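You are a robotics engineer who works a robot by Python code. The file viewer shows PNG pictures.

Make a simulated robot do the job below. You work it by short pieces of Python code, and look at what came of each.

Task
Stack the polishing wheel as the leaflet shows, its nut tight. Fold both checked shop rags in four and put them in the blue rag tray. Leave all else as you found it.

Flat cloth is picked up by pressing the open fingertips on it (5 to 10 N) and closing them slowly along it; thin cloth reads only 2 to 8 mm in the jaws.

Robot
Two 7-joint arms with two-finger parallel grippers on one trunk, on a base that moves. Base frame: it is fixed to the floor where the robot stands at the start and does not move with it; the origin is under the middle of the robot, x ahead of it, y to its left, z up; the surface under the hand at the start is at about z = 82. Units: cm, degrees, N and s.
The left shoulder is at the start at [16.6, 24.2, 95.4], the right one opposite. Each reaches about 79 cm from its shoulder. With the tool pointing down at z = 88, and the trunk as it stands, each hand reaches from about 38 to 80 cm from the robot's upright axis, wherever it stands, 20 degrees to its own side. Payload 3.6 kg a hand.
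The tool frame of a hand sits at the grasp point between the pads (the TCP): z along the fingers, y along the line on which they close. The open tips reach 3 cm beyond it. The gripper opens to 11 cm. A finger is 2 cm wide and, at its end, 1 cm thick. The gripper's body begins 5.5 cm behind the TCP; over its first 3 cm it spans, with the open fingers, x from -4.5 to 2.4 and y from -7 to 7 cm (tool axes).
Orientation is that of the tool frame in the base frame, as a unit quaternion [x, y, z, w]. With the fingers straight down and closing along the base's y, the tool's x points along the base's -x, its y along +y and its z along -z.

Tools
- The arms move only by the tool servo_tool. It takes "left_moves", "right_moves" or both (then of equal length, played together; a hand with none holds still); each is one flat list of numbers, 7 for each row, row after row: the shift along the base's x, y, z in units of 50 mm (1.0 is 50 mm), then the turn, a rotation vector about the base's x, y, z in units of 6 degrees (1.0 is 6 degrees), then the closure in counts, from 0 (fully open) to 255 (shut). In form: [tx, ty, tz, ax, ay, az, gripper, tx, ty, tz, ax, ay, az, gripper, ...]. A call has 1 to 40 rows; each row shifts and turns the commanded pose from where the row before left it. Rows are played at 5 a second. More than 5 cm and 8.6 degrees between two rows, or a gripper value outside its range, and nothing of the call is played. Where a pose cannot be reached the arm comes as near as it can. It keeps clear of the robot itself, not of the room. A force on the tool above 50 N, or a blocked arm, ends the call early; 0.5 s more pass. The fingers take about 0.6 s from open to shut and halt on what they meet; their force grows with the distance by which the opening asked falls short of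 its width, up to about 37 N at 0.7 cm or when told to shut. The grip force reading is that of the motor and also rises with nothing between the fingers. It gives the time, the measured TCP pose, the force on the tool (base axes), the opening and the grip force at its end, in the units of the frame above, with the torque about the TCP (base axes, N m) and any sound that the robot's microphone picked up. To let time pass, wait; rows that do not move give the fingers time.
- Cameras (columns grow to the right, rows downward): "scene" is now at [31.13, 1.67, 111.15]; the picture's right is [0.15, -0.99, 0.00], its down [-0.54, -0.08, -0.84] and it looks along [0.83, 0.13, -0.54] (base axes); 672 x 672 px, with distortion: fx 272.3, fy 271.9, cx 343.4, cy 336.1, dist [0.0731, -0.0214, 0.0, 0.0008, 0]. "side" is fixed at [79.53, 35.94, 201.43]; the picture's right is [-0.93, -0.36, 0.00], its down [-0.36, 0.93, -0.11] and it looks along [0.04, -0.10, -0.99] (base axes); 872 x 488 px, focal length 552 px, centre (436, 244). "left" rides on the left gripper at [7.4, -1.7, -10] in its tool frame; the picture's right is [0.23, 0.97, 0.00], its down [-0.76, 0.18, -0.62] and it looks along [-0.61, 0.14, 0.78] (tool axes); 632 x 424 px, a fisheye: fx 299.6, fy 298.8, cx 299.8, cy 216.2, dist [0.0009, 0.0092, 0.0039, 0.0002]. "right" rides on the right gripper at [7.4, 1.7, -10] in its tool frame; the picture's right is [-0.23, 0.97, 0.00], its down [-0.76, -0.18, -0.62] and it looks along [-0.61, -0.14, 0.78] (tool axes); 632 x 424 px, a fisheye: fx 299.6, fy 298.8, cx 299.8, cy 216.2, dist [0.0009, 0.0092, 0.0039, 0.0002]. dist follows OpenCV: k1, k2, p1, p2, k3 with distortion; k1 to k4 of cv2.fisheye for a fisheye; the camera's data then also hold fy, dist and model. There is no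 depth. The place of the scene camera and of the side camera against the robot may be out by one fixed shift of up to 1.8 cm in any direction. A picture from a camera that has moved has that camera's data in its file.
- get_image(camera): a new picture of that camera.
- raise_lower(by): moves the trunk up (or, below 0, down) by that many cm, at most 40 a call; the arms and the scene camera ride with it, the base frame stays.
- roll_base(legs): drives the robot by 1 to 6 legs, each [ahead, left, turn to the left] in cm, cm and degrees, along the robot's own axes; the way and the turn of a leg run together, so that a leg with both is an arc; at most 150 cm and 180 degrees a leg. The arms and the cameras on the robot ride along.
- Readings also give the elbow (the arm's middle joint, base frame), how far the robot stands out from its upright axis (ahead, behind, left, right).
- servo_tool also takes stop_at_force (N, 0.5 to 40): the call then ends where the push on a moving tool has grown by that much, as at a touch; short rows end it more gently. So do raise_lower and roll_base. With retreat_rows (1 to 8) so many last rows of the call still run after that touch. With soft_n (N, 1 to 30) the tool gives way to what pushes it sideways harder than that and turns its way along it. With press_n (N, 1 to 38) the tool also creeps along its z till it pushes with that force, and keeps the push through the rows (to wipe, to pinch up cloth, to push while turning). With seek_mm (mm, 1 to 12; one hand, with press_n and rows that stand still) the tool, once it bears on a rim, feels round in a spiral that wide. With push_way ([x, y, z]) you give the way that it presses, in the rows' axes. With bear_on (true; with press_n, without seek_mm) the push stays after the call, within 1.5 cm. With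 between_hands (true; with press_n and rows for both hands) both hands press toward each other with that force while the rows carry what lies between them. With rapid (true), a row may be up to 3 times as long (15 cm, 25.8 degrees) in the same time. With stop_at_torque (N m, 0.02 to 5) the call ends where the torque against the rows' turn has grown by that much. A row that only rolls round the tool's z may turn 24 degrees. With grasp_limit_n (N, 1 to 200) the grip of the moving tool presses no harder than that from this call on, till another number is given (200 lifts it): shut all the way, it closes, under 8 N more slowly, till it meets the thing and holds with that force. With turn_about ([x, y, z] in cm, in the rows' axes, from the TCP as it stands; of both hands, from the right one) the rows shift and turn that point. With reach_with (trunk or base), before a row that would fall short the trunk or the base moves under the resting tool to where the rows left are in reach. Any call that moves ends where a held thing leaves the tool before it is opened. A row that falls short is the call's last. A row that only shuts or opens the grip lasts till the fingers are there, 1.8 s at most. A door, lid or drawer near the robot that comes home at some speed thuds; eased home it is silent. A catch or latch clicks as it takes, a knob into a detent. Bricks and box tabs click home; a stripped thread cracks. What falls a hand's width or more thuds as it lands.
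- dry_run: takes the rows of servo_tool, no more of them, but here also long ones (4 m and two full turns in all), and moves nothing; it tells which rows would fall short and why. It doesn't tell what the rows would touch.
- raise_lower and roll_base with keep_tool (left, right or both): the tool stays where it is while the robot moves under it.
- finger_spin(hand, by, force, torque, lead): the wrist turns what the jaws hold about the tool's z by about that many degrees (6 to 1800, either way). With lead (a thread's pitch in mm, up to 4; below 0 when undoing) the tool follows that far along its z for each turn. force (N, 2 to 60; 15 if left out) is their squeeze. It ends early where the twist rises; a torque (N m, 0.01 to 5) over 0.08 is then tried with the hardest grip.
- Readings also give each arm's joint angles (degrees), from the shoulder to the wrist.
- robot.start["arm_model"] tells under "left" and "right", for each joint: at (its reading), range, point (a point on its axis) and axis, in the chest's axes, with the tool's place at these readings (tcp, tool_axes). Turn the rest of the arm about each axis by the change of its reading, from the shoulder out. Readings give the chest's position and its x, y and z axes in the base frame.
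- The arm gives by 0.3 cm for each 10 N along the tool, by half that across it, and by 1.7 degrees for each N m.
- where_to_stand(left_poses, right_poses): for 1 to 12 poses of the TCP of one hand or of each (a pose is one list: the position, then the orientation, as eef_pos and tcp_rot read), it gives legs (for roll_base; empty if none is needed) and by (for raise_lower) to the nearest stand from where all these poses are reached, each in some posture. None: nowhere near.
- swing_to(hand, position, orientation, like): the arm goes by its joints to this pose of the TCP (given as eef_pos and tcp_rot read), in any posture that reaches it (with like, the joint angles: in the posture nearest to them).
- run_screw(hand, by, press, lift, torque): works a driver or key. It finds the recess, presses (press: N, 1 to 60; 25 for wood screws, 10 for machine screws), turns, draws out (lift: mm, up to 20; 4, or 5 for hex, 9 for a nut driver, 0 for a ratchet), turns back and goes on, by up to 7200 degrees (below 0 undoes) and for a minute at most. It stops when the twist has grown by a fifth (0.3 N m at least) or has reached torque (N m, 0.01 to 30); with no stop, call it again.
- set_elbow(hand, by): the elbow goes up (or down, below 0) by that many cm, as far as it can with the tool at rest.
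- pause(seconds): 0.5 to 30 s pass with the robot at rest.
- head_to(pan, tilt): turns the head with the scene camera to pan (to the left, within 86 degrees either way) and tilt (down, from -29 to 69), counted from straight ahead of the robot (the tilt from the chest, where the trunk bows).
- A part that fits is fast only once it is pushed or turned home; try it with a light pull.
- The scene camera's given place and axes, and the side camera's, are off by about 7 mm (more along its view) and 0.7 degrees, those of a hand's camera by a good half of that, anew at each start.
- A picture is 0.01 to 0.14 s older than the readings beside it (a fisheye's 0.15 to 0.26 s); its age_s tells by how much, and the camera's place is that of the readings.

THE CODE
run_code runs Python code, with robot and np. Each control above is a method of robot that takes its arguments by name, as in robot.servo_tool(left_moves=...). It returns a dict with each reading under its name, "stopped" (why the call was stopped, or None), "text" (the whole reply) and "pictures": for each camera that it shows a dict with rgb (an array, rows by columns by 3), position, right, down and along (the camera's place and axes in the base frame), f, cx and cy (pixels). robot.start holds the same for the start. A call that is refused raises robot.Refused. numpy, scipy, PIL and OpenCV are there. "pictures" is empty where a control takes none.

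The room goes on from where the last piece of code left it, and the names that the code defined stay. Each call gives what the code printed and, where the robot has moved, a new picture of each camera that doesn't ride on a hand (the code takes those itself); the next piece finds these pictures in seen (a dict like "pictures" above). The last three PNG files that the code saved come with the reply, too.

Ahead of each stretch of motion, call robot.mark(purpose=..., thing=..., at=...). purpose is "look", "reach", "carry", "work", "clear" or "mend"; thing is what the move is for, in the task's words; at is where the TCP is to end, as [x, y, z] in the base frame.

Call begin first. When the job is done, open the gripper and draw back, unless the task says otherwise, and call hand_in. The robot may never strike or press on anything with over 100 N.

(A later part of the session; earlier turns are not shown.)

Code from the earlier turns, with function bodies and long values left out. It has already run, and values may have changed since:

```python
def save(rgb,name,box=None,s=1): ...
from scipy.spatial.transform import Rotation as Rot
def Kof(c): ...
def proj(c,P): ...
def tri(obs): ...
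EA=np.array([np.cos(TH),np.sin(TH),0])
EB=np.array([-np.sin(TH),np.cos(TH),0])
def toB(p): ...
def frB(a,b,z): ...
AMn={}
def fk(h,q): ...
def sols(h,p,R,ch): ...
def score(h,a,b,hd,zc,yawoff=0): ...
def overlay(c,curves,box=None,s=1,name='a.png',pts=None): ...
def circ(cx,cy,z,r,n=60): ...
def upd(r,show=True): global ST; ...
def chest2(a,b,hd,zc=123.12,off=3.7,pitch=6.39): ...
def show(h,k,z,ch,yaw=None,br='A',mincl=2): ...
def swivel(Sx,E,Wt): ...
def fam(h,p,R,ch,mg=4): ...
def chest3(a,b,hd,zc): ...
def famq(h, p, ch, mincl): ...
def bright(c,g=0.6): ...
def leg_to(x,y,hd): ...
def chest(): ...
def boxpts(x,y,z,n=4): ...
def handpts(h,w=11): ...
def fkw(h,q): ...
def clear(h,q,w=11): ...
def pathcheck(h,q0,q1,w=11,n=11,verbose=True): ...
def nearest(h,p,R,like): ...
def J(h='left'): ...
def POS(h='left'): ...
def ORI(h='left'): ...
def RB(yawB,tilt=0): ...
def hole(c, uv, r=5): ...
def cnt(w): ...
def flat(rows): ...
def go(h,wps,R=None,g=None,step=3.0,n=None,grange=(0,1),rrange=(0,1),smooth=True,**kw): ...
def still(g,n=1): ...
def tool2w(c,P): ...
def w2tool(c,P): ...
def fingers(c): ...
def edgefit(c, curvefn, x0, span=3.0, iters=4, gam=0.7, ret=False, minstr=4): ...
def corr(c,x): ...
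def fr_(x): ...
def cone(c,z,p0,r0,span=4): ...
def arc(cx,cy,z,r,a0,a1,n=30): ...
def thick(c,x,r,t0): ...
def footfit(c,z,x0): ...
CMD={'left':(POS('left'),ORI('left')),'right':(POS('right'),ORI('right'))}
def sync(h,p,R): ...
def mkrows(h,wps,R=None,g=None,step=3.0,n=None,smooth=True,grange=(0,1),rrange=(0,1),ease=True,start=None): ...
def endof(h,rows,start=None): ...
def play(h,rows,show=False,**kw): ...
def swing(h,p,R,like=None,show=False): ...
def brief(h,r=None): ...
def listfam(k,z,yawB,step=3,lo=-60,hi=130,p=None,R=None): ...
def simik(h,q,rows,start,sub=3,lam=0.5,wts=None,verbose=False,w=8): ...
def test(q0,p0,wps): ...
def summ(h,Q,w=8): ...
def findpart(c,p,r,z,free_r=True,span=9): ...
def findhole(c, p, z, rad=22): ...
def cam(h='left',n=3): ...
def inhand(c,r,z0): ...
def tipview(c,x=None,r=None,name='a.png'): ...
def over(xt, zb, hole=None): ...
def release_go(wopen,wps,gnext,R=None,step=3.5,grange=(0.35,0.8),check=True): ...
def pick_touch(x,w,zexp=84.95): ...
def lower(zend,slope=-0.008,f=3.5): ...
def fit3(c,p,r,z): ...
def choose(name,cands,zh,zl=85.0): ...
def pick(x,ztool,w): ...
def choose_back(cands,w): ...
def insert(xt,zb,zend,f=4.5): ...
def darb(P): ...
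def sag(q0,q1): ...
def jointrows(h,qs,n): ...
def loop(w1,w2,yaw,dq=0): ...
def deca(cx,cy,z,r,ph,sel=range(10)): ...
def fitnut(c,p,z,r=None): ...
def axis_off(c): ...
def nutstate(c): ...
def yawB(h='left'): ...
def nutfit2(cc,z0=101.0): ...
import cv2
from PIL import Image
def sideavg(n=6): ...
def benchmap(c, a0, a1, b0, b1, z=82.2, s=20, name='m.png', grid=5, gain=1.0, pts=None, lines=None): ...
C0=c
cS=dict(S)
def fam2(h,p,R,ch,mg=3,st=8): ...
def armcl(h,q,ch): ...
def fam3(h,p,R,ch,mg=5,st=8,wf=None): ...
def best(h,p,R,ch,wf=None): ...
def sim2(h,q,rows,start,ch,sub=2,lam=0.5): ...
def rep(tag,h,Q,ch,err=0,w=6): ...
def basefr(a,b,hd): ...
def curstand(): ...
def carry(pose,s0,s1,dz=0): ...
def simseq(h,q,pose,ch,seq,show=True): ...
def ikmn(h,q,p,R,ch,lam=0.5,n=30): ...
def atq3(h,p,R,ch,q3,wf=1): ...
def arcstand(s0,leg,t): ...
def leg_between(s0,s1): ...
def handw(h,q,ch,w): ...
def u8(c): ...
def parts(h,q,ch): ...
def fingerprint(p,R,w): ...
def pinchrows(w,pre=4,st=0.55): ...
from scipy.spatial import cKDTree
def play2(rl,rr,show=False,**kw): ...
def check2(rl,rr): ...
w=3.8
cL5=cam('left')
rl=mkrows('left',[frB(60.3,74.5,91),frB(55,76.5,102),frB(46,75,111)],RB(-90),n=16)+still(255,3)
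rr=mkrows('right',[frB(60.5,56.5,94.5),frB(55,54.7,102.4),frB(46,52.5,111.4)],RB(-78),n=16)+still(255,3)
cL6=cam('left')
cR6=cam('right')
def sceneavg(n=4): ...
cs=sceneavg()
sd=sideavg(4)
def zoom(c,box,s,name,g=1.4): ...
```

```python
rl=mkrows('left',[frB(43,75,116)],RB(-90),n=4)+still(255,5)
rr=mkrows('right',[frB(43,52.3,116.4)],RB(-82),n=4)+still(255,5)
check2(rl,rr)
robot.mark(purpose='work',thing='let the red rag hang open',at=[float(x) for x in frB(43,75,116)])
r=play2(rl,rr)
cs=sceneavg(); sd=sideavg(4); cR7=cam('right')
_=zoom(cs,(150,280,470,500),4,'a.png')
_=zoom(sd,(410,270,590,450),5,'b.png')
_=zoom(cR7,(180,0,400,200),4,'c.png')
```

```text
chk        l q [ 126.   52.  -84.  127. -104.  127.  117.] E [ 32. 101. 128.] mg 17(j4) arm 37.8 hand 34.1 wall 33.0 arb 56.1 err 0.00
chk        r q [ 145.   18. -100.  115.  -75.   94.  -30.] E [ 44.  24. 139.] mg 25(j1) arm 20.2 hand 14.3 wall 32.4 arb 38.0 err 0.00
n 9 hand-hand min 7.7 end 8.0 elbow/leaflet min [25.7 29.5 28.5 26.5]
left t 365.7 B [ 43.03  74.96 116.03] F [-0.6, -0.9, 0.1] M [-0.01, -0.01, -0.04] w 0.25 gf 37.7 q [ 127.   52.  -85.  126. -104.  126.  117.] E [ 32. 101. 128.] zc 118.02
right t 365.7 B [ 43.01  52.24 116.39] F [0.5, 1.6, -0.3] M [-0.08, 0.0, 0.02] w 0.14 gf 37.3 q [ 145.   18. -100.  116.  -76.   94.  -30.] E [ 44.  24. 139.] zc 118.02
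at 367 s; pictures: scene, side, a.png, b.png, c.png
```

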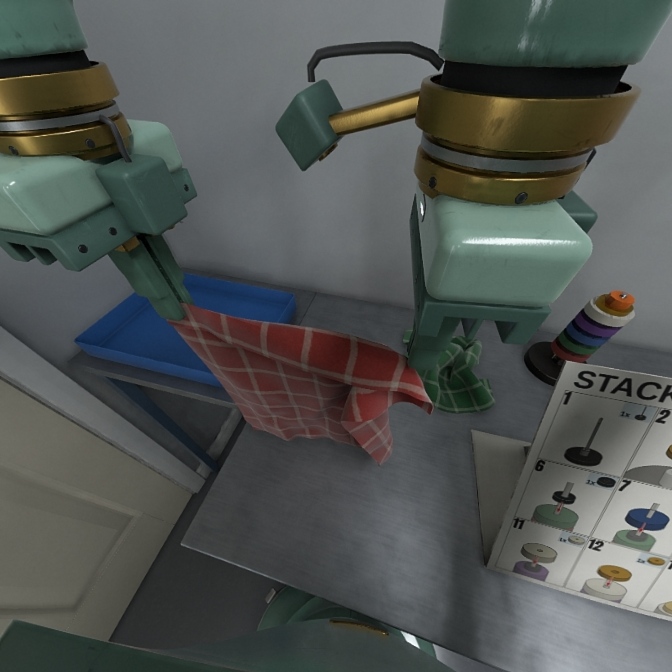

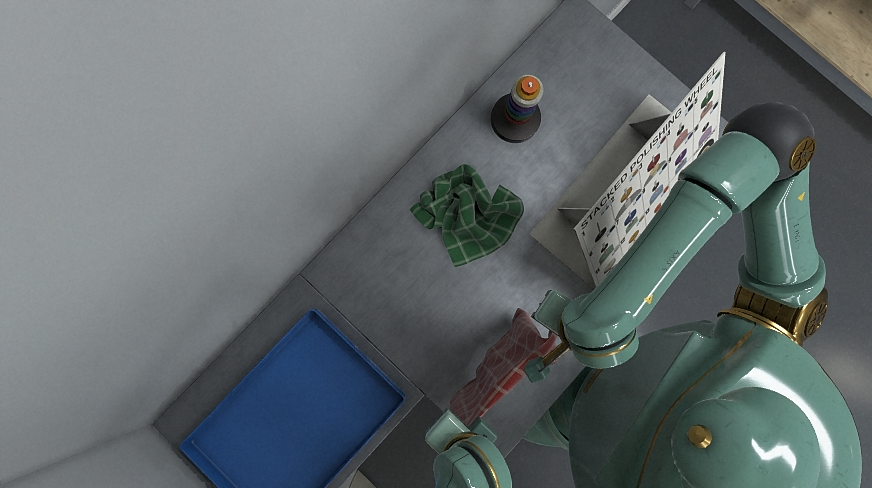

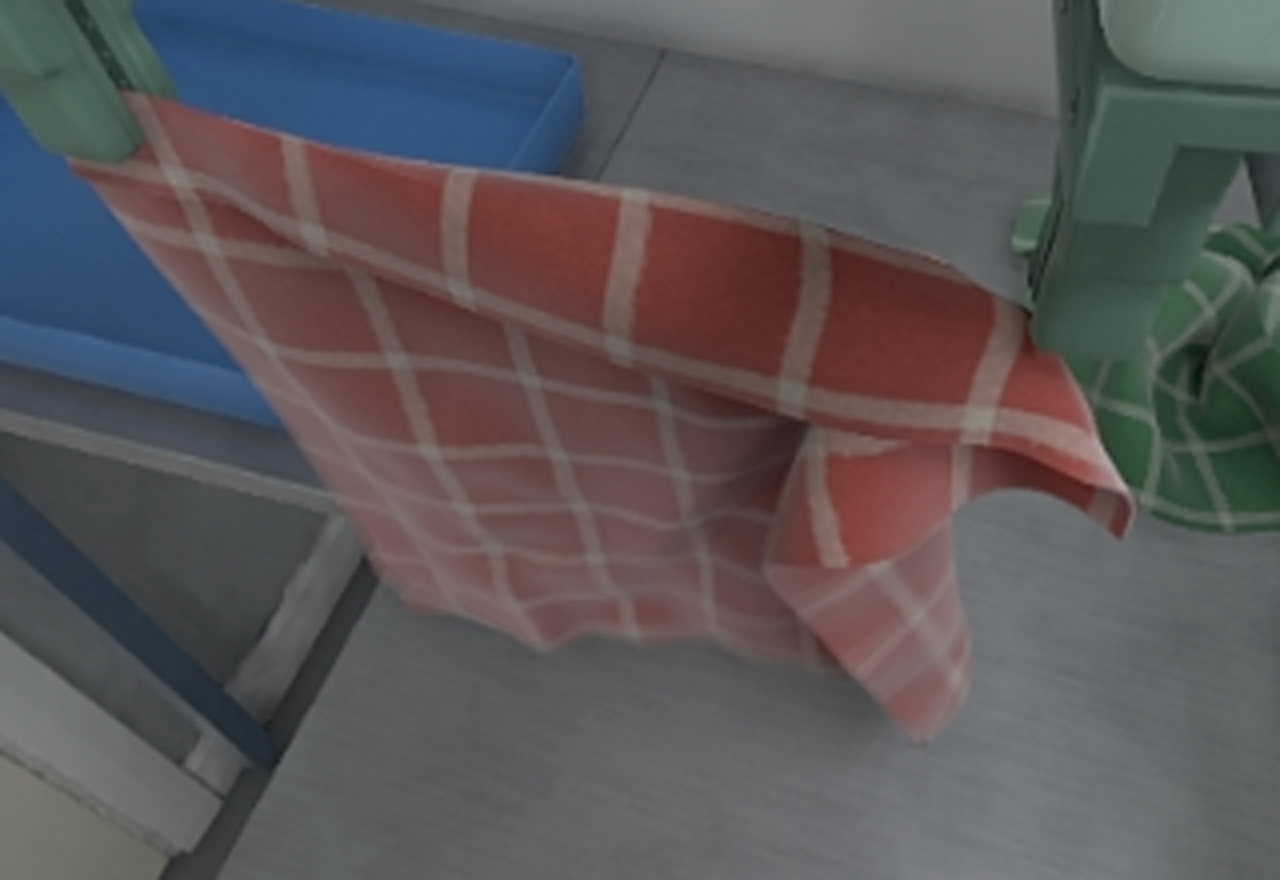

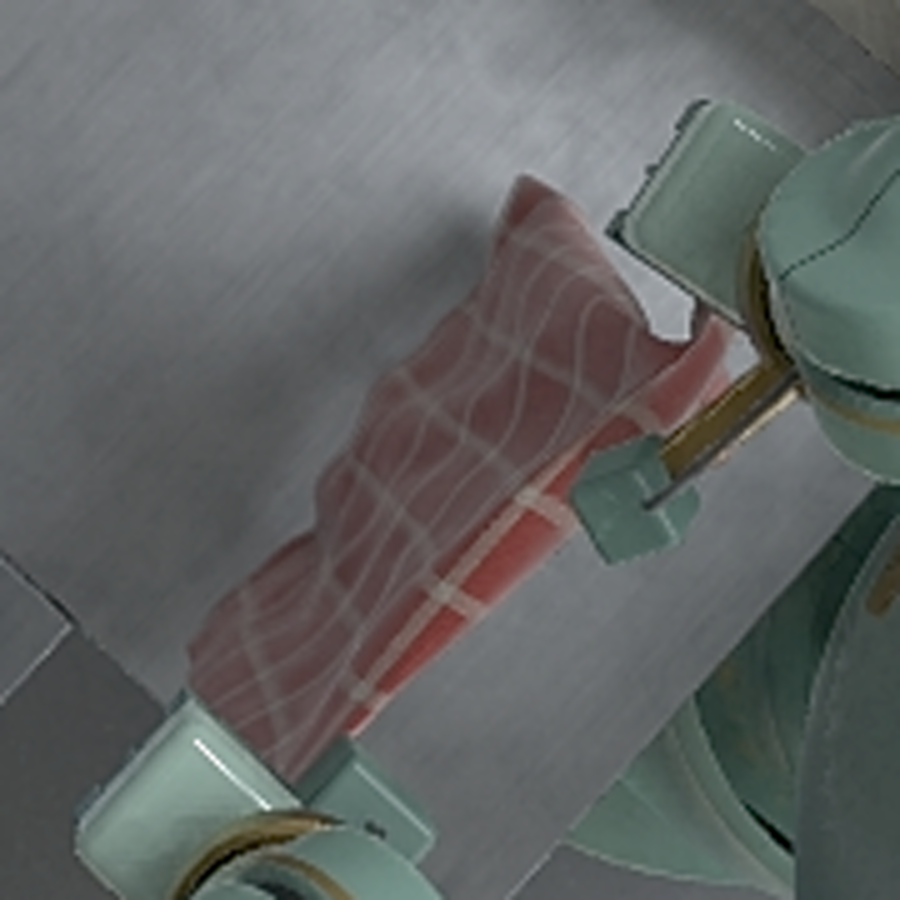

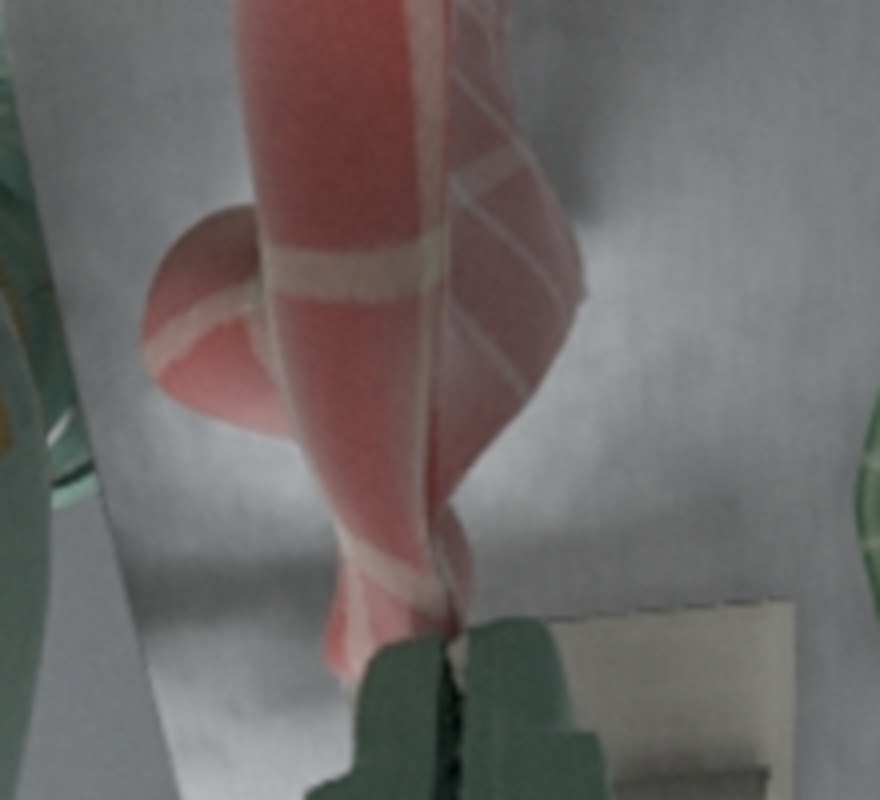

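```python
ch=chest()
for q3 in(-122,-130):
  print('q3',q3,'  b=',list(range(48,64,3)))
  for a in range(38,64,4):
    s=''
    for b in range(48,64,3):
        q=atq3('right',frB(a,b,85.3),RB(-90),ch,q3); s+='   --  ' if q is None else ' %5.1f '%parts('right',q,ch).min()
    print(a,s)
for a in(34,36,38,40):
    for z in(85,98,110):
        f=fam3('left',frB(a,77,z),RB(-90),ch,mg=0,wf=1); print(a,z,max([s['m'] for s in f]) if f else None,end=' | ')
    print()
# size of the hanging rag: bottom-left corner from scene and side
X,e=tri([(cs,(150+408/4,280+610/4)),(sd,(410+188/5,270+650/5))]); print(toB(X),e)
```

```text
q3 -122   b= [48, 51, 54, 57, 60, 63]
38    3.5    4.5    6.7    9.1   11.3   13.2 
42    2.8    3.9    6.0    8.2   10.1   11.8 
46    1.7    3.6    5.7    7.7    9.4   10.8 
50    2.5    4.2    6.0    7.8    9.1   10.1 
54    4.7    5.7    6.9    8.2    9.0    9.6 
58    7.0    7.5    8.2    8.7    8.9    9.0 
62    9.1    9.2    9.2    8.8    8.4    8.1 
q3 -130   b= [48, 51, 54, 57, 60, 63]
38    6.0    8.5   11.4   14.4   17.1    --  
42    4.7    6.9    9.6   12.2   14.6   16.6 
46    3.6    6.0    8.5   10.9   13.1   14.7 
50    3.8    5.9    8.2   10.2   12.1   13.3 
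54    5.4    6.9    8.6   10.2   11.5   12.3 
58    7.5    8.4    9.4   10.5   10.9   11.3 
62    9.6    9.9   10.3   10.3   10.1   10.0 
34 85 None | 34 98 None | 34 110 None | 
36 85 0.7299979138896333 | 36 98 None | 36 110 None | 
38 85 4.264670963781327 | 38 98 None | 38 110 1.7217996946262133 | 
40 85 7.941663832785736 | 40 98 0.317792948594132 | 40 110 5.525358789071845 | 
[43.95 75.65 82.91] [0.22, 0.22]
at 367 s; pictures: none, as the robot has not moved
```

```python
def planemap(c,a,b0,b1,z0,z1,s=24,g=1.5):
    W=int((b1-b0)*s);H=int((z1-z0)*s)
    bb,zz=np.meshgrid(b1-(np.arange(W)+.5)/s,z1-(np.arange(H)+.5)/s)
    P=a*np.array(EA)+bb[...,None]*np.array(EB); P[...,2]=zz
    uv=proj(c,P.reshape(-1,3)).reshape(H,W,2).astype(np.float32)
    im=cv2.remap(u8(c)['rgb'],uv[...,0],uv[...,1],cv2.INTER_CUBIC); im=(255*(im/255.)**(1/g)).astype(np.uint8).copy()
    for z in range(int(z0)+1,int(z1),2): cv2.putText(im,'%d'%z,(2,int((z1-z)*s)+4),cv2.FONT_HERSHEY_SIMPLEX,0.4,(255,255,0),1)
    for b in range(int(b0)+2,int(b1),2): cv2.putText(im,'%d'%b,(int((b1-b)*s)-8,H-4),cv2.FONT_HERSHEY_SIMPLEX,0.4,(255,255,0),1)
    return im
Image.fromarray(np.hstack([planemap(cs,43.3,47,81,78,118,22),planemap(sd,43.3,47,81,78,118,22)])).save('m.png')
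```

```text
at 367 s; pictures: m.png
```

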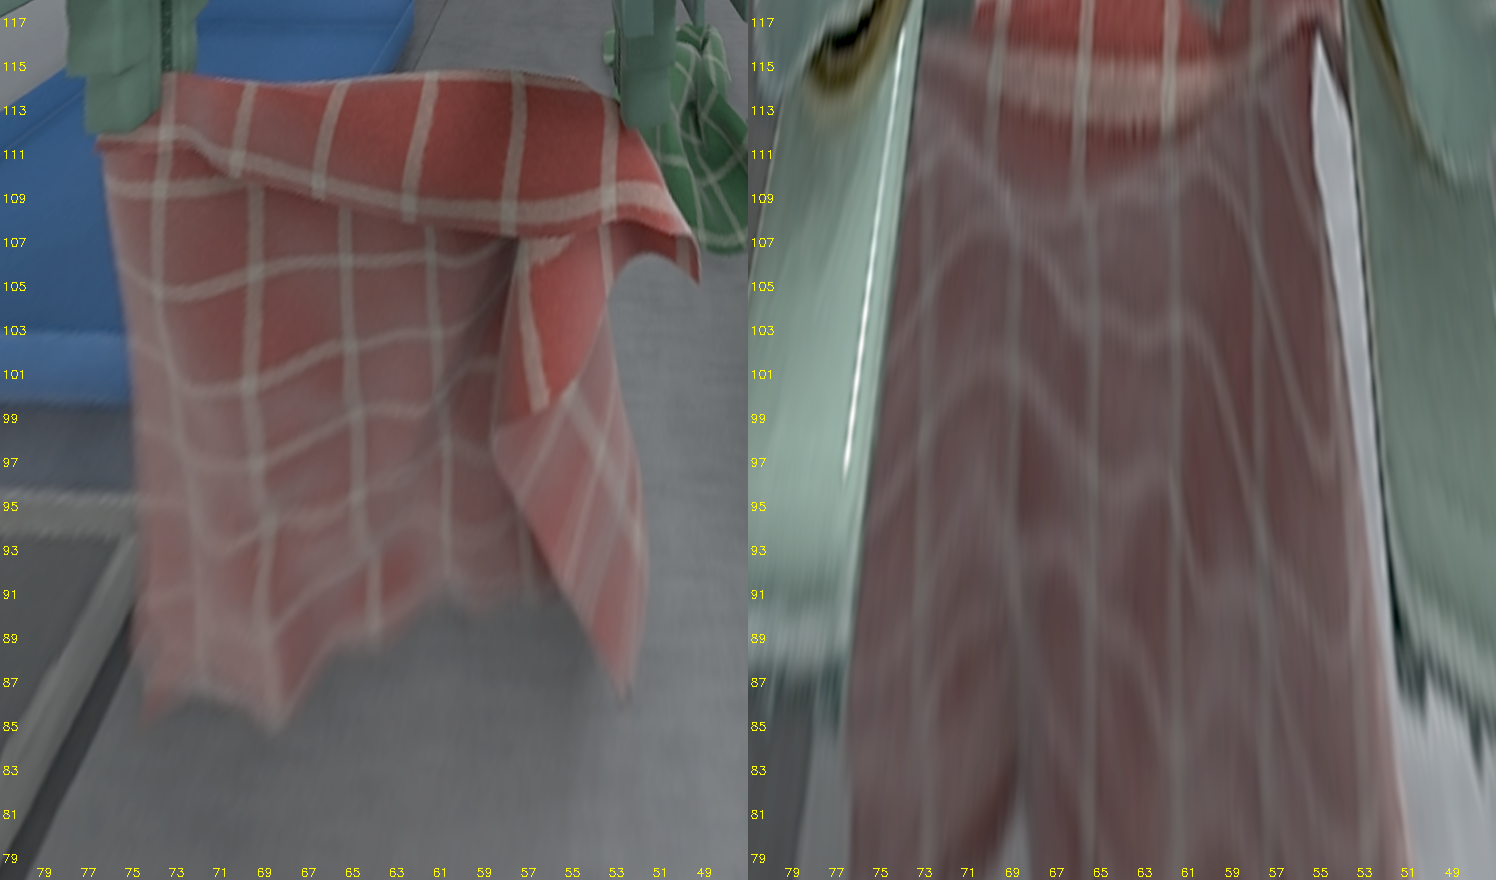

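```python
def chestN(a,b,hd,zc):
    pit=max(4.2,8.8-(zc-118)*0.44) if zc>=118 else 8.8+(118-zc)*0.69
    return chest2(a,b,hd,zc,35.2*np.sin(np.radians(pit)),pit)
for st in[(11,51,7,128),(11,51,7,134),(4,54,7,122),(3,58,0,118),(2,58,0,112)]:
  ch=chestN(*st); print(st,'b=',list(range(46,58,3)),'| left margin z85,98,112')
  for a in range(34,64,4):
    s=''
    for b in range(46,58,3):
        q=atq3('right',frB(a,b,85.3),RB(-90),ch,-122); s+='   --  ' if q is None else ' %5.1f '%parts('right',q,ch).min()
    s+='|'
    for z in(85,98,112):
        f=fam3('left',frB(a,76,z),RB(-90),ch,mg=0,wf=1); s+=' %3.0f'%max([k['m'] for k in f]) if f else '  --'
    print('  ',a,s)
```

```text
(11, 51, 7, 128) b= [46, 49, 52, 55] | left margin z85,98,112
   34    6.6    6.3    6.2    6.7 |  11  --  --
   38    5.7    5.5    5.6    6.1 |  18   7   3
   42    4.8    4.6    4.9    5.9 |  25  15  11
   46    2.7    3.1    4.4    5.9 |  28  24  20
   50    1.3    2.9    4.5    6.2 |  35  33  30
   54    3.4    4.3    5.5    6.8 |  36  41  40
   58    5.9    6.2    6.8    7.6 |  41  43  46
   62    7.9    7.9    7.9    8.1 |  43  43  46
(11, 51, 7, 134) b= [46, 49, 52, 55] | left margin z85,98,112
   34    8.6    8.2    8.1    8.4 |   8   7  --
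   38    7.5    7.2    7.1    7.4 |  16  14   3
   42    5.7    5.7    6.0    6.9 |  23  21  12
   46    3.4    4.1    5.2    6.7 |  27  30  21
   50    1.8    3.4    5.2    6.9 |  35  35  30
   54    3.4    4.5    5.9    7.4 |  36  38  40
   58    5.8    6.2    7.1    8.1 |  43  43  43
   62    7.7    7.6    7.9    8.7 |  39  43  44
(4, 54, 7, 122) b= [46, 49, 52, 55] | left margin z85,98,112
   34    9.5    9.0    8.8    9.1 |  17   7   9
   38    8.6    8.3    8.0    8.3 |  25  15  17
   42    6.3    6.5    6.8    7.5 |  33  24  26
   46    4.0    4.6    5.5    6.7 |  35  34  36
   50    1.8    3.0    4.5    6.1 |  38  43  46
   54    1.8    3.0    4.5    6.0 |  43  43  50
   58    3.9    4.2    5.1    6.2 |  43  43  48
   62    5.2    5.2    5.5    6.4 |  35  41  40
(3, 58, 0, 118) b= [46, 49, 52, 55] | left margin z85,98,112
   34   12.0   11.2   10.8   10.9 |   8   1   8
   38    9.7    9.7    9.7   10.0 |  16   9  15
   42    7.2    7.7    8.2    8.8 |  24  18  24
   46    4.8    5.7    6.5    7.6 |  33  27  32
   50    2.6    3.8    5.2    6.7 |  38  36  42
   54    1.1    2.8    4.5    6.1 |  42  44  46
   58    2.6    3.1    4.4    5.9 |  43  44  44
   62    3.6    3.7    4.6    6.1 |  43  45  43
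(2, 58, 0, 112) b= [46, 49, 52, 55] | left margin z85,98,112
   34   11.6   11.2   11.2   12.1 |   0  --  13
   38    9.5    9.6    9.8   10.5 |   8   7  20
   42    7.0    7.5    8.1    8.9 |  16  15  27
   46    4.6    5.4    6.2    7.4 |  25  24  35
   50    2.2    3.3    4.6    6.1 |  35  34  36
   54    0.6    2.1    3.8    5.3 |  43  44  38
   58    2.3    2.6    3.6    4.9 |  43  47  36
   62    3.3    3.4    3.7    4.6 |  43  47  39
at 367 s; pictures: none, as the robot has not moved
```

```python
t=np.linspace(0,2*np.pi,80); ring=np.stack([-2.5+28.5*np.cos(t),53+28.5*np.sin(t)],1)
ims=[benchmap(u8(k),-70,60,-10,140,z=0,s=4.5,gain=1.8,grid=10,name=None,lines=[ring]) for k in(cS,C0)]
Image.fromarray(np.hstack(ims)).save('m.png')
save(robot.start['pictures']['left']['rgb'],'a.png',s=1.3)
```

```text
at 367 s; pictures: m.png, a.png
```

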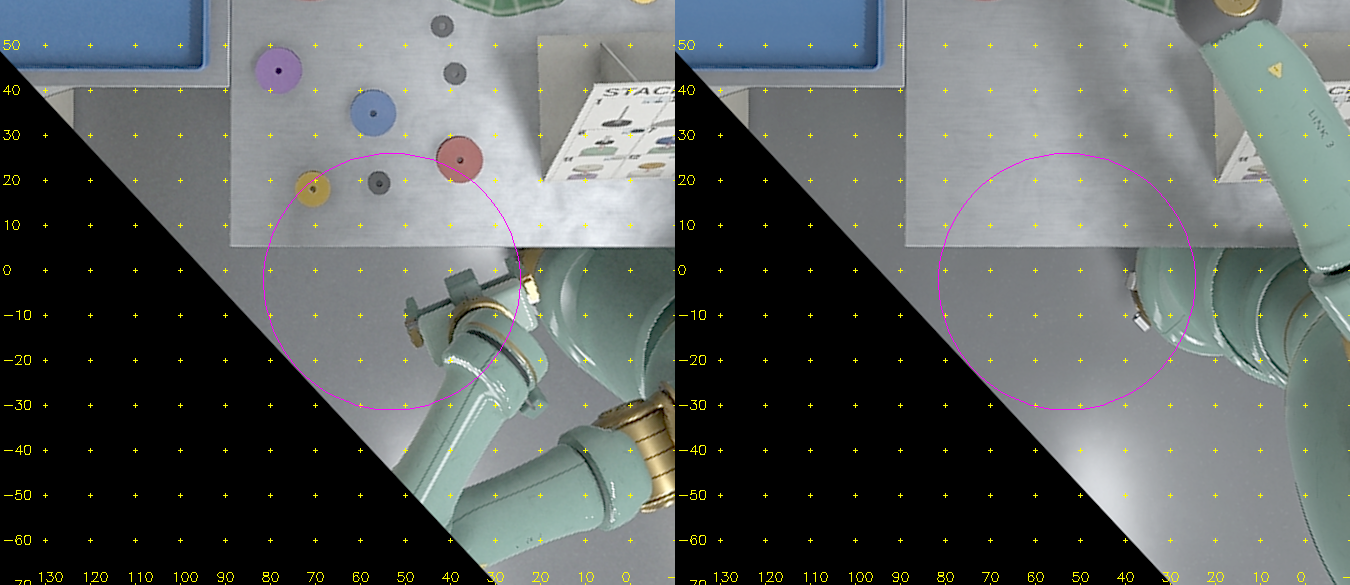

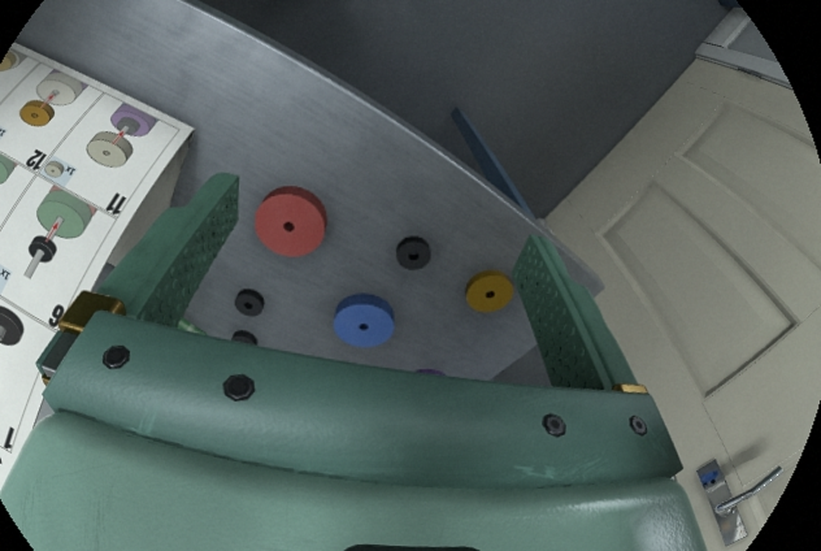

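```python
def sim2(h,q,rows,start,ch,sub=2,lam=0.5):
    # min-norm model of the servo, with its push away from the last 25 degrees of joint 3
    q=np.array(q,float); p,R=start; pc,Rc=ch; rng=AMn[h]['rng']; out=[]
    dp=Rc@fk(h,q)[0]+pc-p; err=0
    for r in rows:
        for s in range(sub):
            p=p+5*np.array(r[:3])/sub; R=Rot.from_rotvec(np.radians(6*np.array(r[3:6]))/sub)*R
            if q[2]<-121: q[2]+=0.4*(-121-q[2])
            for it in range(3):
                pt,Rt,pts,ax=fk(h,q); e=np.r_[Rc.T@(p+dp-pc)-pt,20*Rot.from_matrix(Rc.T@R.as_matrix()@Rt.T).as_rotvec()]
                Jm=np.vstack([np.cross(ax,pt-pts).T,20*ax.T]); free=np.ones(7)
                for k in range(3):
                    Jf=Jm*free; dq=np.degrees(free*(Jf.T@np.linalg.solve(Jf@Jf.T+lam**2*np.eye(6),e)))
                    bad=((q+dq<rng[:,0])|(q+dq>rng[:,1]))&(free>0)
                    if not bad.any(): break
                    free=free*(~bad)
                q=np.clip(q+dq,rng[:,0],rng[:,1])
        err=max(err,np.linalg.norm(e)); out.append(q.copy())
    return np.array(out),(p,R),err
def tipT(a,b,t,R,h='left'):  # TCP for fingertips t above the bench
    return frB(a,b,81.9+t+(0.35 if h=='right' else 0))-3*R.as_matrix()[:,2]
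s0=curstand(); S2=(-2,52.3,7); pc,Rc=chest(); G=carry((pc,Rot.from_matrix(Rc)),s0,S2); ch2=(G[0],G[1].as_matrix())
for lean in(0,15,25):
    pose=carry(CMD['right'],s0,S2); R=RB(-82,lean)
    rows=mkrows('right',[frB(33,53.6,113),tipT(57,53.6,5,R,'right')],R,start=pose,n=14)
    Q,pose,err=sim2('right',J('right'),rows,pose,ch2); rep('lay%d'%lean,'right',Q,ch2,err); print(np.min([parts('right',q,ch2) for q in Q],0))
    for a,b in((58,50),(58,52),(34,50)):
        R=RB(-90,lean); q=atq3('right',tipT(a,b,0,R,'right'),R,ch2,-121); print('   ',a,b,None if q is None else (q.round(0),parts('right',q,ch2).min()))
pose=carry(CMD['left'],s0,S2); rows=mkrows('left',[frB(33,76.3,112.6),tipT(57,76.3,5,RB(-90))],RB(-90),start=pose,n=14)
Q,pose,err=sim2('left',J('left'),rows,pose,ch2); rep('lay','left',Q,ch2,err)
```

```text
lay0       r q [ 105.    5. -122.   60.  -90.   79.  -65.] E [ 40.  33. 120.] mg 25(j3) arm 4.3 hand 11.0 wall 21.0 arb 29.1 err 0.00
[15.7 15.7  9.4  8.3]
    58 50 (array([  99.,    8., -121.,   58.,  -94.,   75.,  -59.]), np.float64(3.1))
    58 52 (array([  98.,    5., -121.,   54.,  -93.,   76.,  -59.]), np.float64(4.2))
    34 50 (array([ 102.,   19., -121.,  119., -123.,   73.,   -1.]), np.float64(11.7))
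lay15      r q [ 104.   -7. -127.   49.  -98.   93.  -68.] E [ 38.  39. 119.] mg 16(j2) arm 7.0 hand 12.5 wall 21.3 arb 31.3 err 0.00
[15.8 15.8 11.5 11.5]
    58 50 (array([  95.,   -3., -121.,   43., -107.,   93.,  -65.]), np.float64(6.4))
    58 52 (array([  93.,   -8., -121.,   36., -107.,   95.,  -68.]), np.float64(8.2))
    34 50 (array([ 102.,    7., -121.,  110., -118.,   88.,   -8.]), np.float64(11.7))
lay25      r q [ 100.  -15. -131.   37. -105.  104.  -75.] E [ 37.  43. 116.] mg 8(j2) arm 9.3 hand 13.5 wall 21.5 arb 31.8 err 0.00
[16.7 16.7 13.8 13.8]
    58 50 (array([  89.,  -14., -121.,   23., -119.,  106.,  -78.]), np.float64(10.5))
    58 52 None
    34 50 (array([ 100.,    1., -121.,  102., -118.,  100.,  -14.]), np.float64(12.4))
lay        l q [  94.   21.  -99.   60. -117.   94.   95.] E [ 32.  89. 115.] mg 18(j4) arm 32.7 hand 33.9 wall 21.3 arb 50.2 err 0.00
at 367 s; pictures: none, as the robot has not moved
```

```python
robot.mark(purpose='mend',thing='lay the red rag flat to free its tucked right edge',at=[float(x) for x in frB(55.5,76.3,91)])
r=upd(robot.roll_base(legs=[leg_between(curstand(),(S2[0],S2[1],curstand()[2]))]),False); print(r['stopped'],np.round(curstand(),1))
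for h in('left','right'): CMD[h]=(POS(h),ORI(h)); brief(h)
bL=toB(POS('left'))[1]; bR=toB(POS('right'))[1]; R=RB(-82,12)
rl=mkrows('left',[frB(33,bL,112.6),tipT(55.5,bL,6,RB(-90))],RB(-90),n=15)+still(255,2)
rr=mkrows('right',[frB(33,bR+0.1,113),tipT(55.5,bR+0.2,6,R,'right')],R,n=15)+still(255,2)
check2(rl,rr)
r=play2(rl,rr)
def look2(a0=24,a1=66,b0=42,b1=84,z=82.3,s=16,extra=None,name='m.png',g=1.5):
    global cs,sd
    cs=sceneavg(3); sd=sideavg(3)
    ims=[benchmap(u8(k),a0,a1,b0,b1,z=z,s=s,gain=g,name=None,lines=extra) for k in(sd,cs)]
    Image.fromarray(np.hstack(ims)).save(name)
look2()
```

```text
None [-1.4 52.5  7. ]
left t 369.0 B [ 29.94  76.39 116.02] F [-0.8, -0.9, 0.1] M [-0.01, -0.04, -0.05] w 0.25 gf 36.9 q [ 127.   52.  -84.  126. -104.  126.  117.] E [ 19. 102. 128.] zc 118.01
right t 369.0 B [ 30.05  53.73 116.34] F [0.5, 1.4, 0.0] M [-0.07, 0.0, 0.03] w 0.14 gf 37.3 q [ 145.   18. -100.  116.  -76.   94.  -30.] E [ 31.  25. 139.] zc 118.01
chk        l q [  95.   24.  -99.   67. -118.   95.   98.] E [ 31.  91. 115.] mg 18(j4) arm 32.9 hand 34.2 wall 22.8 arb 50.8 err 0.00
chk        r q [ 106.   -2. -124.   58.  -98.   90.  -63.] E [ 39.  37. 120.] mg 20(j2) arm 7.2 hand 12.8 wall 22.8 arb 31.9 err 0.00
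n 17 hand-hand min 4.5 end 4.5 elbow/leaflet min [16.5 16.5 11.7 11.5]
left t 373.2 B [55.42 76.37 90.91] F [-0.8, -1.1, 0.3] M [0.02, -0.03, -0.04] w 0.25 gf 36.9 q [  94.   24.  -98.   67. -119.   96.   98.] E [ 31.  91. 115.] zc 118.02
right t 373.2 B [55.33 54.51 91.21] F [0.2, 1.7, 0.2] M [-0.07, -0.04, 0.04] w 0.14 gf 37.3 q [ 108.   -3. -128.   59.  -92.   87.  -62.] E [ 39.  37. 121.] zc 118.02
at 373 s; pictures: scene, side, m.png
```

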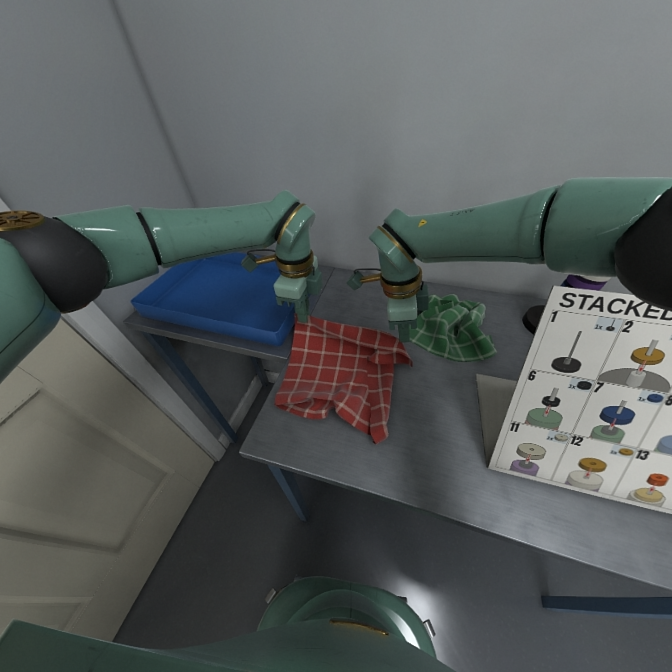

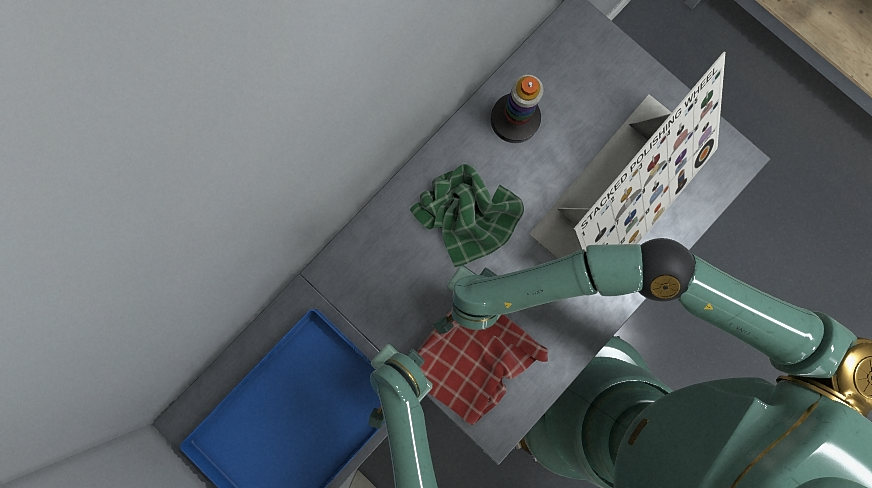

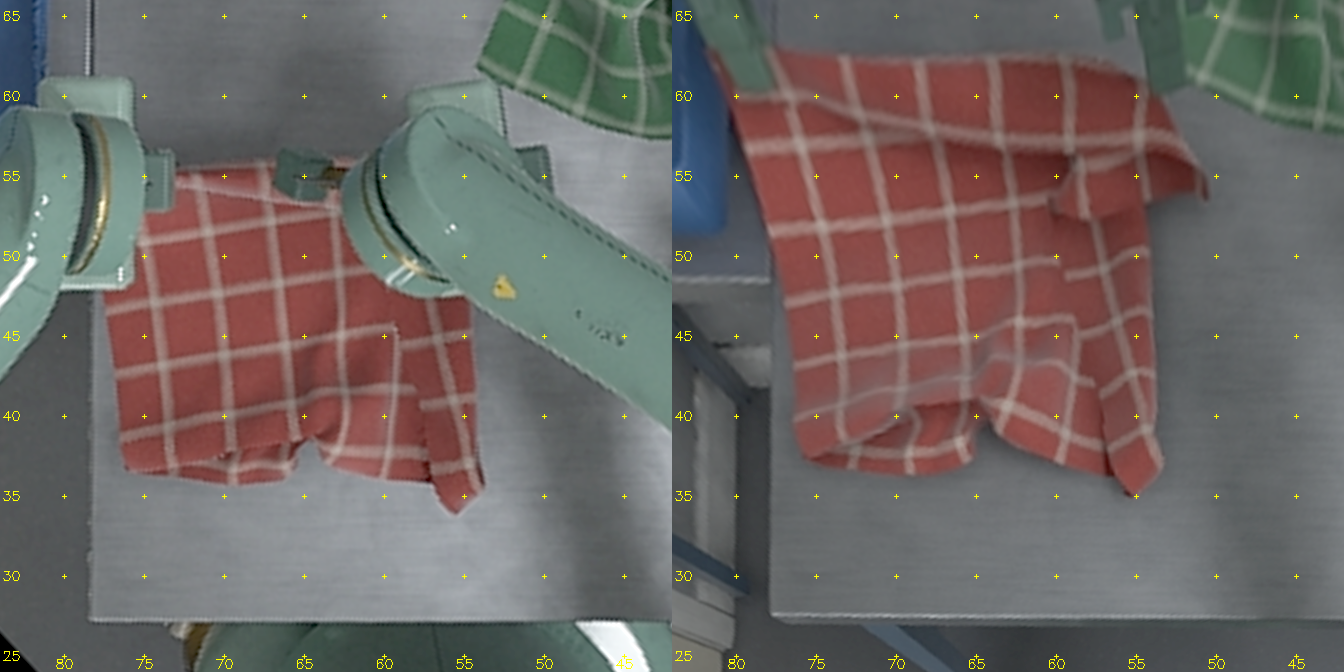

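```python
cs=sceneavg(6); sd=sideavg(6)
_=zoom(cs,(265,300,425,455),7,'a.png',g=1.6)
_=benchmap(sd,31,57,50,80,z=82.3,s=36,gain=1.6,name='b.png')
cR8=cam('right'); cL8=cam('left')
Image.fromarray(np.vstack([zoom(cR8,(100,0,500,220),3,None,g=1.6),zoom(cL8,(80,40,480,260),3,None,g=1.8)])).save('c.png')
```

```text
at 373 s; pictures: a.png, b.png, c.png
```

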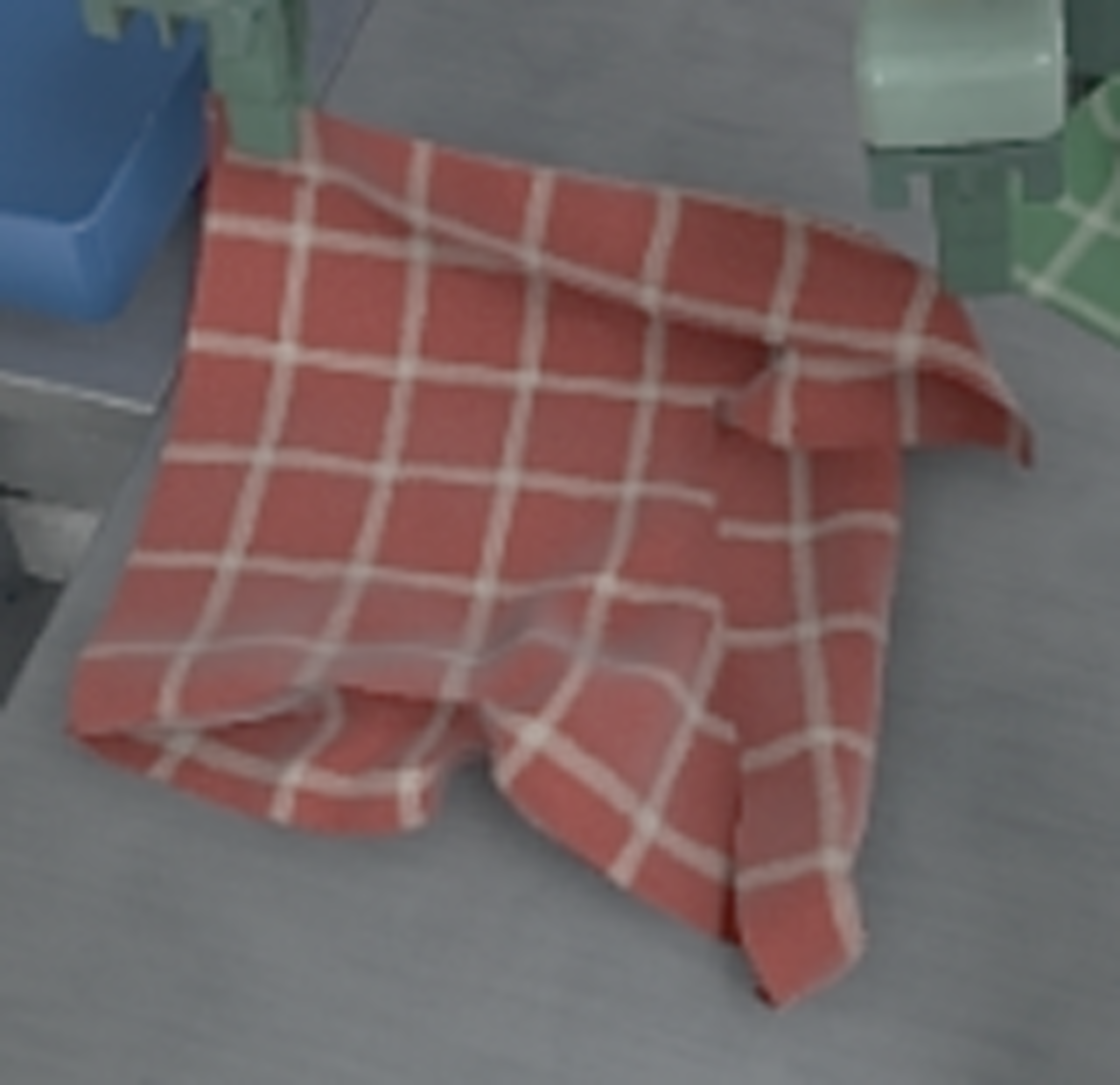

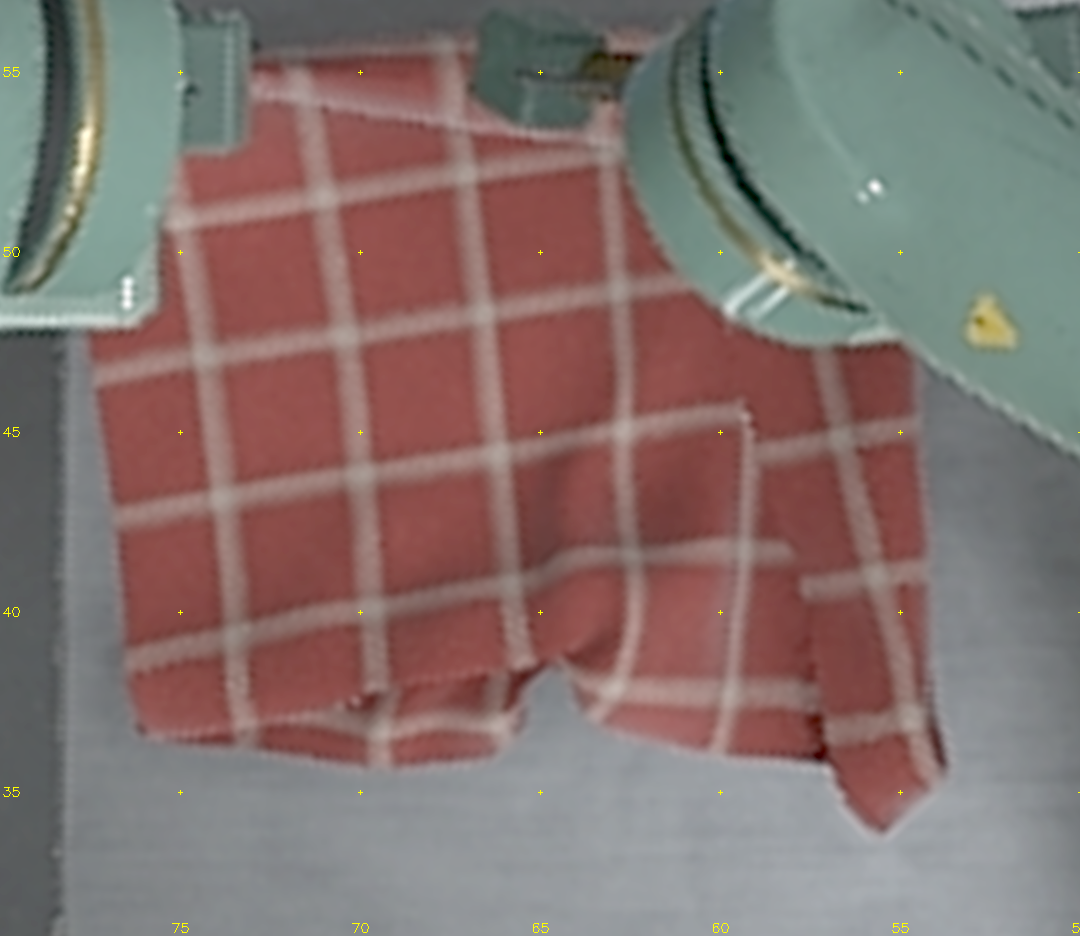

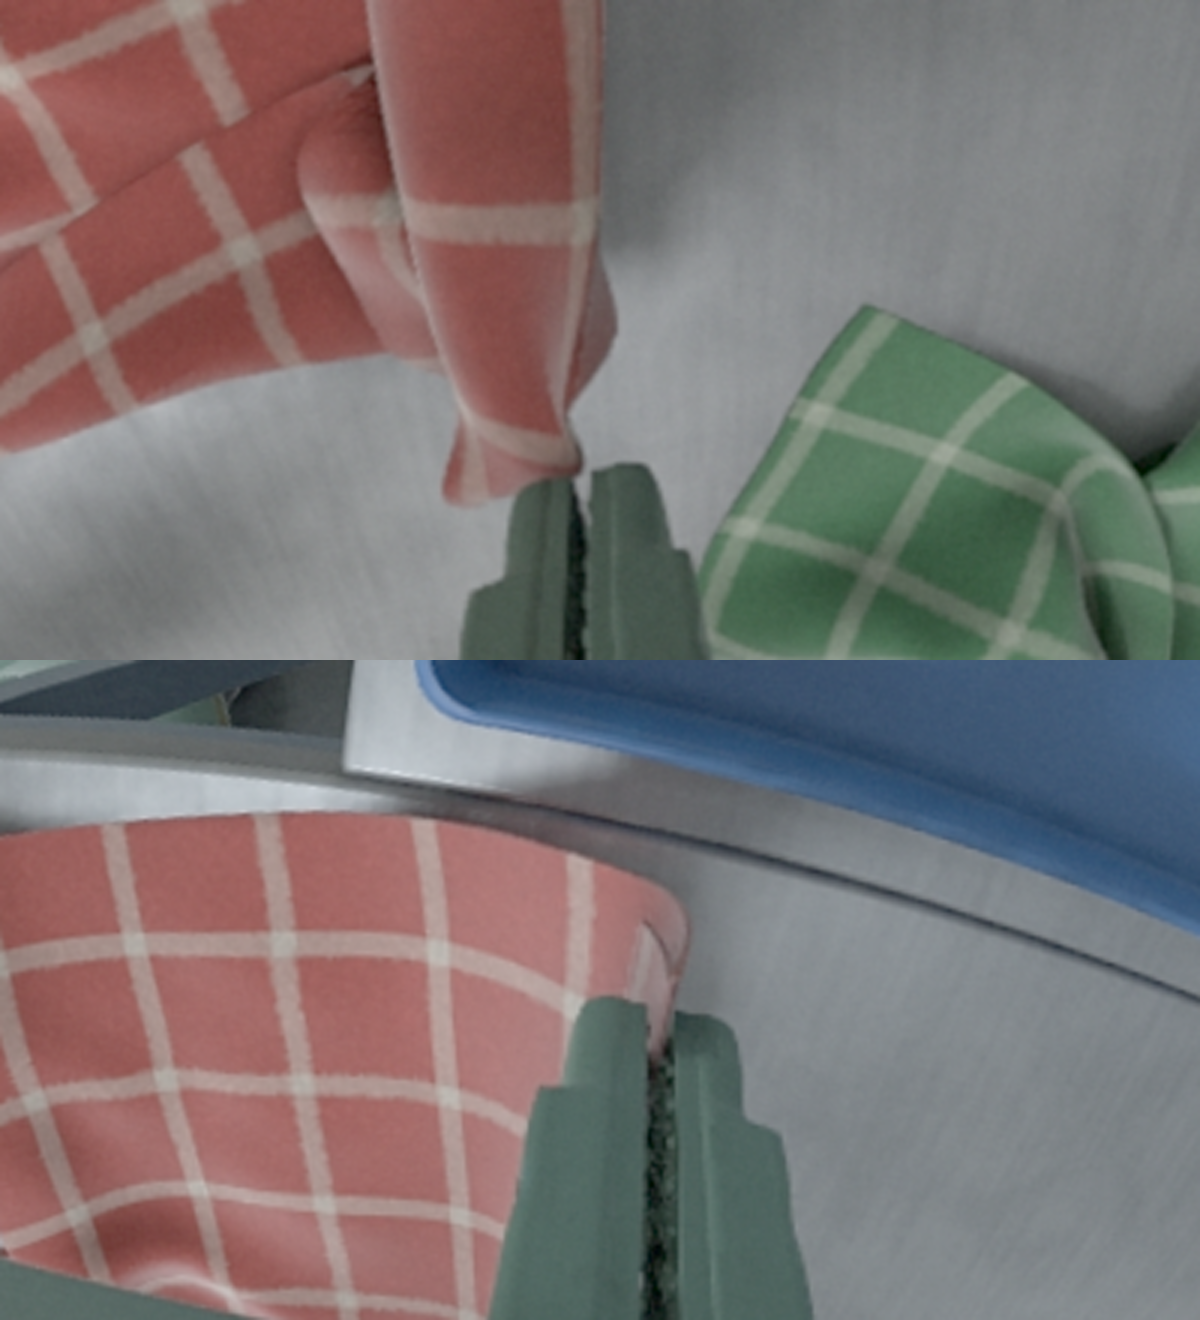

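```python
def RBL(yaw,la=0,lb=0):
    # tool down at yaw; the wrist is leaned by la degrees toward +a and lb degrees toward +b
    return Rot.from_rotvec(np.radians(la)*np.array(EB)-np.radians(lb)*np.array(EA))*RB(yaw)
print((RBL(-90,0,12)*RB(-90,12).inv()).magnitude(), toB(-RBL(-90,20,0).as_matrix()[:,2]))
ch=chest(); bL=76.4;bR=53.9
for RLf,endL in[(RBL(-90,0,20),(32,76.6,17)),(RBL(-90,0,30),(32,76.6,17)),(RBL(-110,0,30),(31,76.6,15))]:
    RRf=RB(-82,0)
    arcp=[(51,14),(43,19),(35.5,19)]
    rl=mkrows('left',[frB(a,bL+0.3*i,84.9+t) for i,(a,t) in enumerate(arcp)]+[tipT(*endL,RLf)],RLf,n=13,rrange=(0.3,1))
    rr=mkrows('right',[frB(a,bR+0.3,85.25+t) for a,t in arcp]+[tipT(endL[0],bR,endL[2],RRf,'right')],RRf,n=13)
    check2(rl,rr)
    QL,pL,_=sim2('left',J('left'),rl,CMD['left'],ch); QR,pR,_=sim2('right',J('right'),rr,CMD['right'],ch)
    for R in(RBL(0,0,0),RBL(-30,0,0),RBL(-20,0,-8),RBL(-90,0,0),RBL(-90,0,-12)):
        rows=mkrows('right',[frB(44,64,98),tipT(42.3,74.7,4,R,'right'),tipT(42.3,74.7,0,R,'right')],R,start=pR)
        Q,_,e=sim2('right',QR[-1],rows,pR,ch); T=cKDTree(handw('left',QL[-1],ch,0.3))
        print('    ',Q[-1].round(0),'err %.1f'%e,'gap %.1f'%min(T.query(handw('right',q,ch,3.5))[0].min() for q in Q),'leaf',np.min([parts('right',q,ch) for q in Q]))
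```

```text
4.1777673608052095e-17 [0.34 0.   0.94]
chk        l q [  96.   67.  -83.  131. -104.   93.  118.] E [ 14. 107. 117.] mg 13(j4) arm 33.0 hand 34.1 wall 23.3 arb 50.9 err 0.00
chk        r q [ 125.   16. -107.  122.  -96.   82.  -15.] E [ 37.  27. 131.] mg 21(j3) arm 8.7 hand 12.5 wall 23.2 arb 32.0 err 0.00
n 13 hand-hand min 4.7 end 11.0 elbow/leaflet min [18.  18.  13.2 12.9]
     [  80.  -23.  -90.   45. -138.   99. -134.] err 0.4 gap 0.2 leaf 18.3
     [  80.  -23.  -90.   45. -138.   99. -104.] err 0.4 gap 0.5 leaf 18.3
     [  95.  -20. -116.   56.  -96.   70.  -99.] err 0.0 gap 0.3 leaf 18.0
     [  80.  -23.  -90.   45. -138.   99.  -44.] err 0.4 gap 0.9 leaf 18.3
     [  94.  -16. -114.   61.  -99.   66.  -26.] err 0.0 gap 1.8 leaf 16.2
chk        l q [ 90.  73. -79. 129. -95.  84. 112.] E [ 11. 107. 116.] mg 15(j4) arm 33.0 hand 34.1 wall 23.3 arb 50.9 err 0.00
chk        r q [ 125.   16. -107.  122.  -96.   82.  -15.] E [ 37.  27. 131.] mg 21(j3) arm 8.7 hand 12.5 wall 23.2 arb 32.0 err 0.00
n 13 hand-hand min 4.7 end 12.6 elbow/leaflet min [18.  18.  13.2 12.9]
     [  80.  -23.  -90.   45. -138.   99. -134.] err 0.4 gap 0.1 leaf 18.3
     [  80.  -23.  -90.   45. -138.   99. -104.] err 0.4 gap 0.3 leaf 18.3
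     [  95.  -20. -116.   56.  -96.   70.  -99.] err 0.0 gap 0.4 leaf 18.0
     [  80.  -23.  -90.   45. -138.   99.  -44.] err 0.4 gap 0.9 leaf 18.3
     [  94.  -16. -114.   61.  -99.   66.  -26.] err 0.0 gap 1.8 leaf 16.2
chk        l q [ 89.  74. -83. 131. -96.  80.  93.] E [ 10. 108. 116.] mg 13(j4) arm 33.0 hand 34.1 wall 23.3 arb 50.9 err 0.00
chk        r q [ 123.   14. -109.  124.  -98.   80.  -11.] E [ 37.  28. 130.] mg 20(j4) arm 8.8 hand 12.5 wall 23.3 arb 32.0 err 0.00
n 13 hand-hand min 4.7 end 12.5 elbow/leaflet min [18.1 18.1 13.3 12.9]
     [  80.  -23.  -90.   45. -138.   99. -134.] err 0.4 gap 0.3 leaf 18.3
     [  80.  -23.  -90.   45. -138.   99. -104.] err 0.4 gap 0.4 leaf 18.3
     [  95.  -20. -117.   56.  -96.   70.  -99.] err 0.0 gap 0.3 leaf 18.0
     [  80.  -23.  -90.   45. -138.   99.  -44.] err 0.4 gap 1.6 leaf 18.2
     [  94.  -16. -114.   61.  -99.   66.  -26.] err 0.0 gap 2.9 leaf 16.2
at 373 s; pictures: none, as the robot has not moved
```

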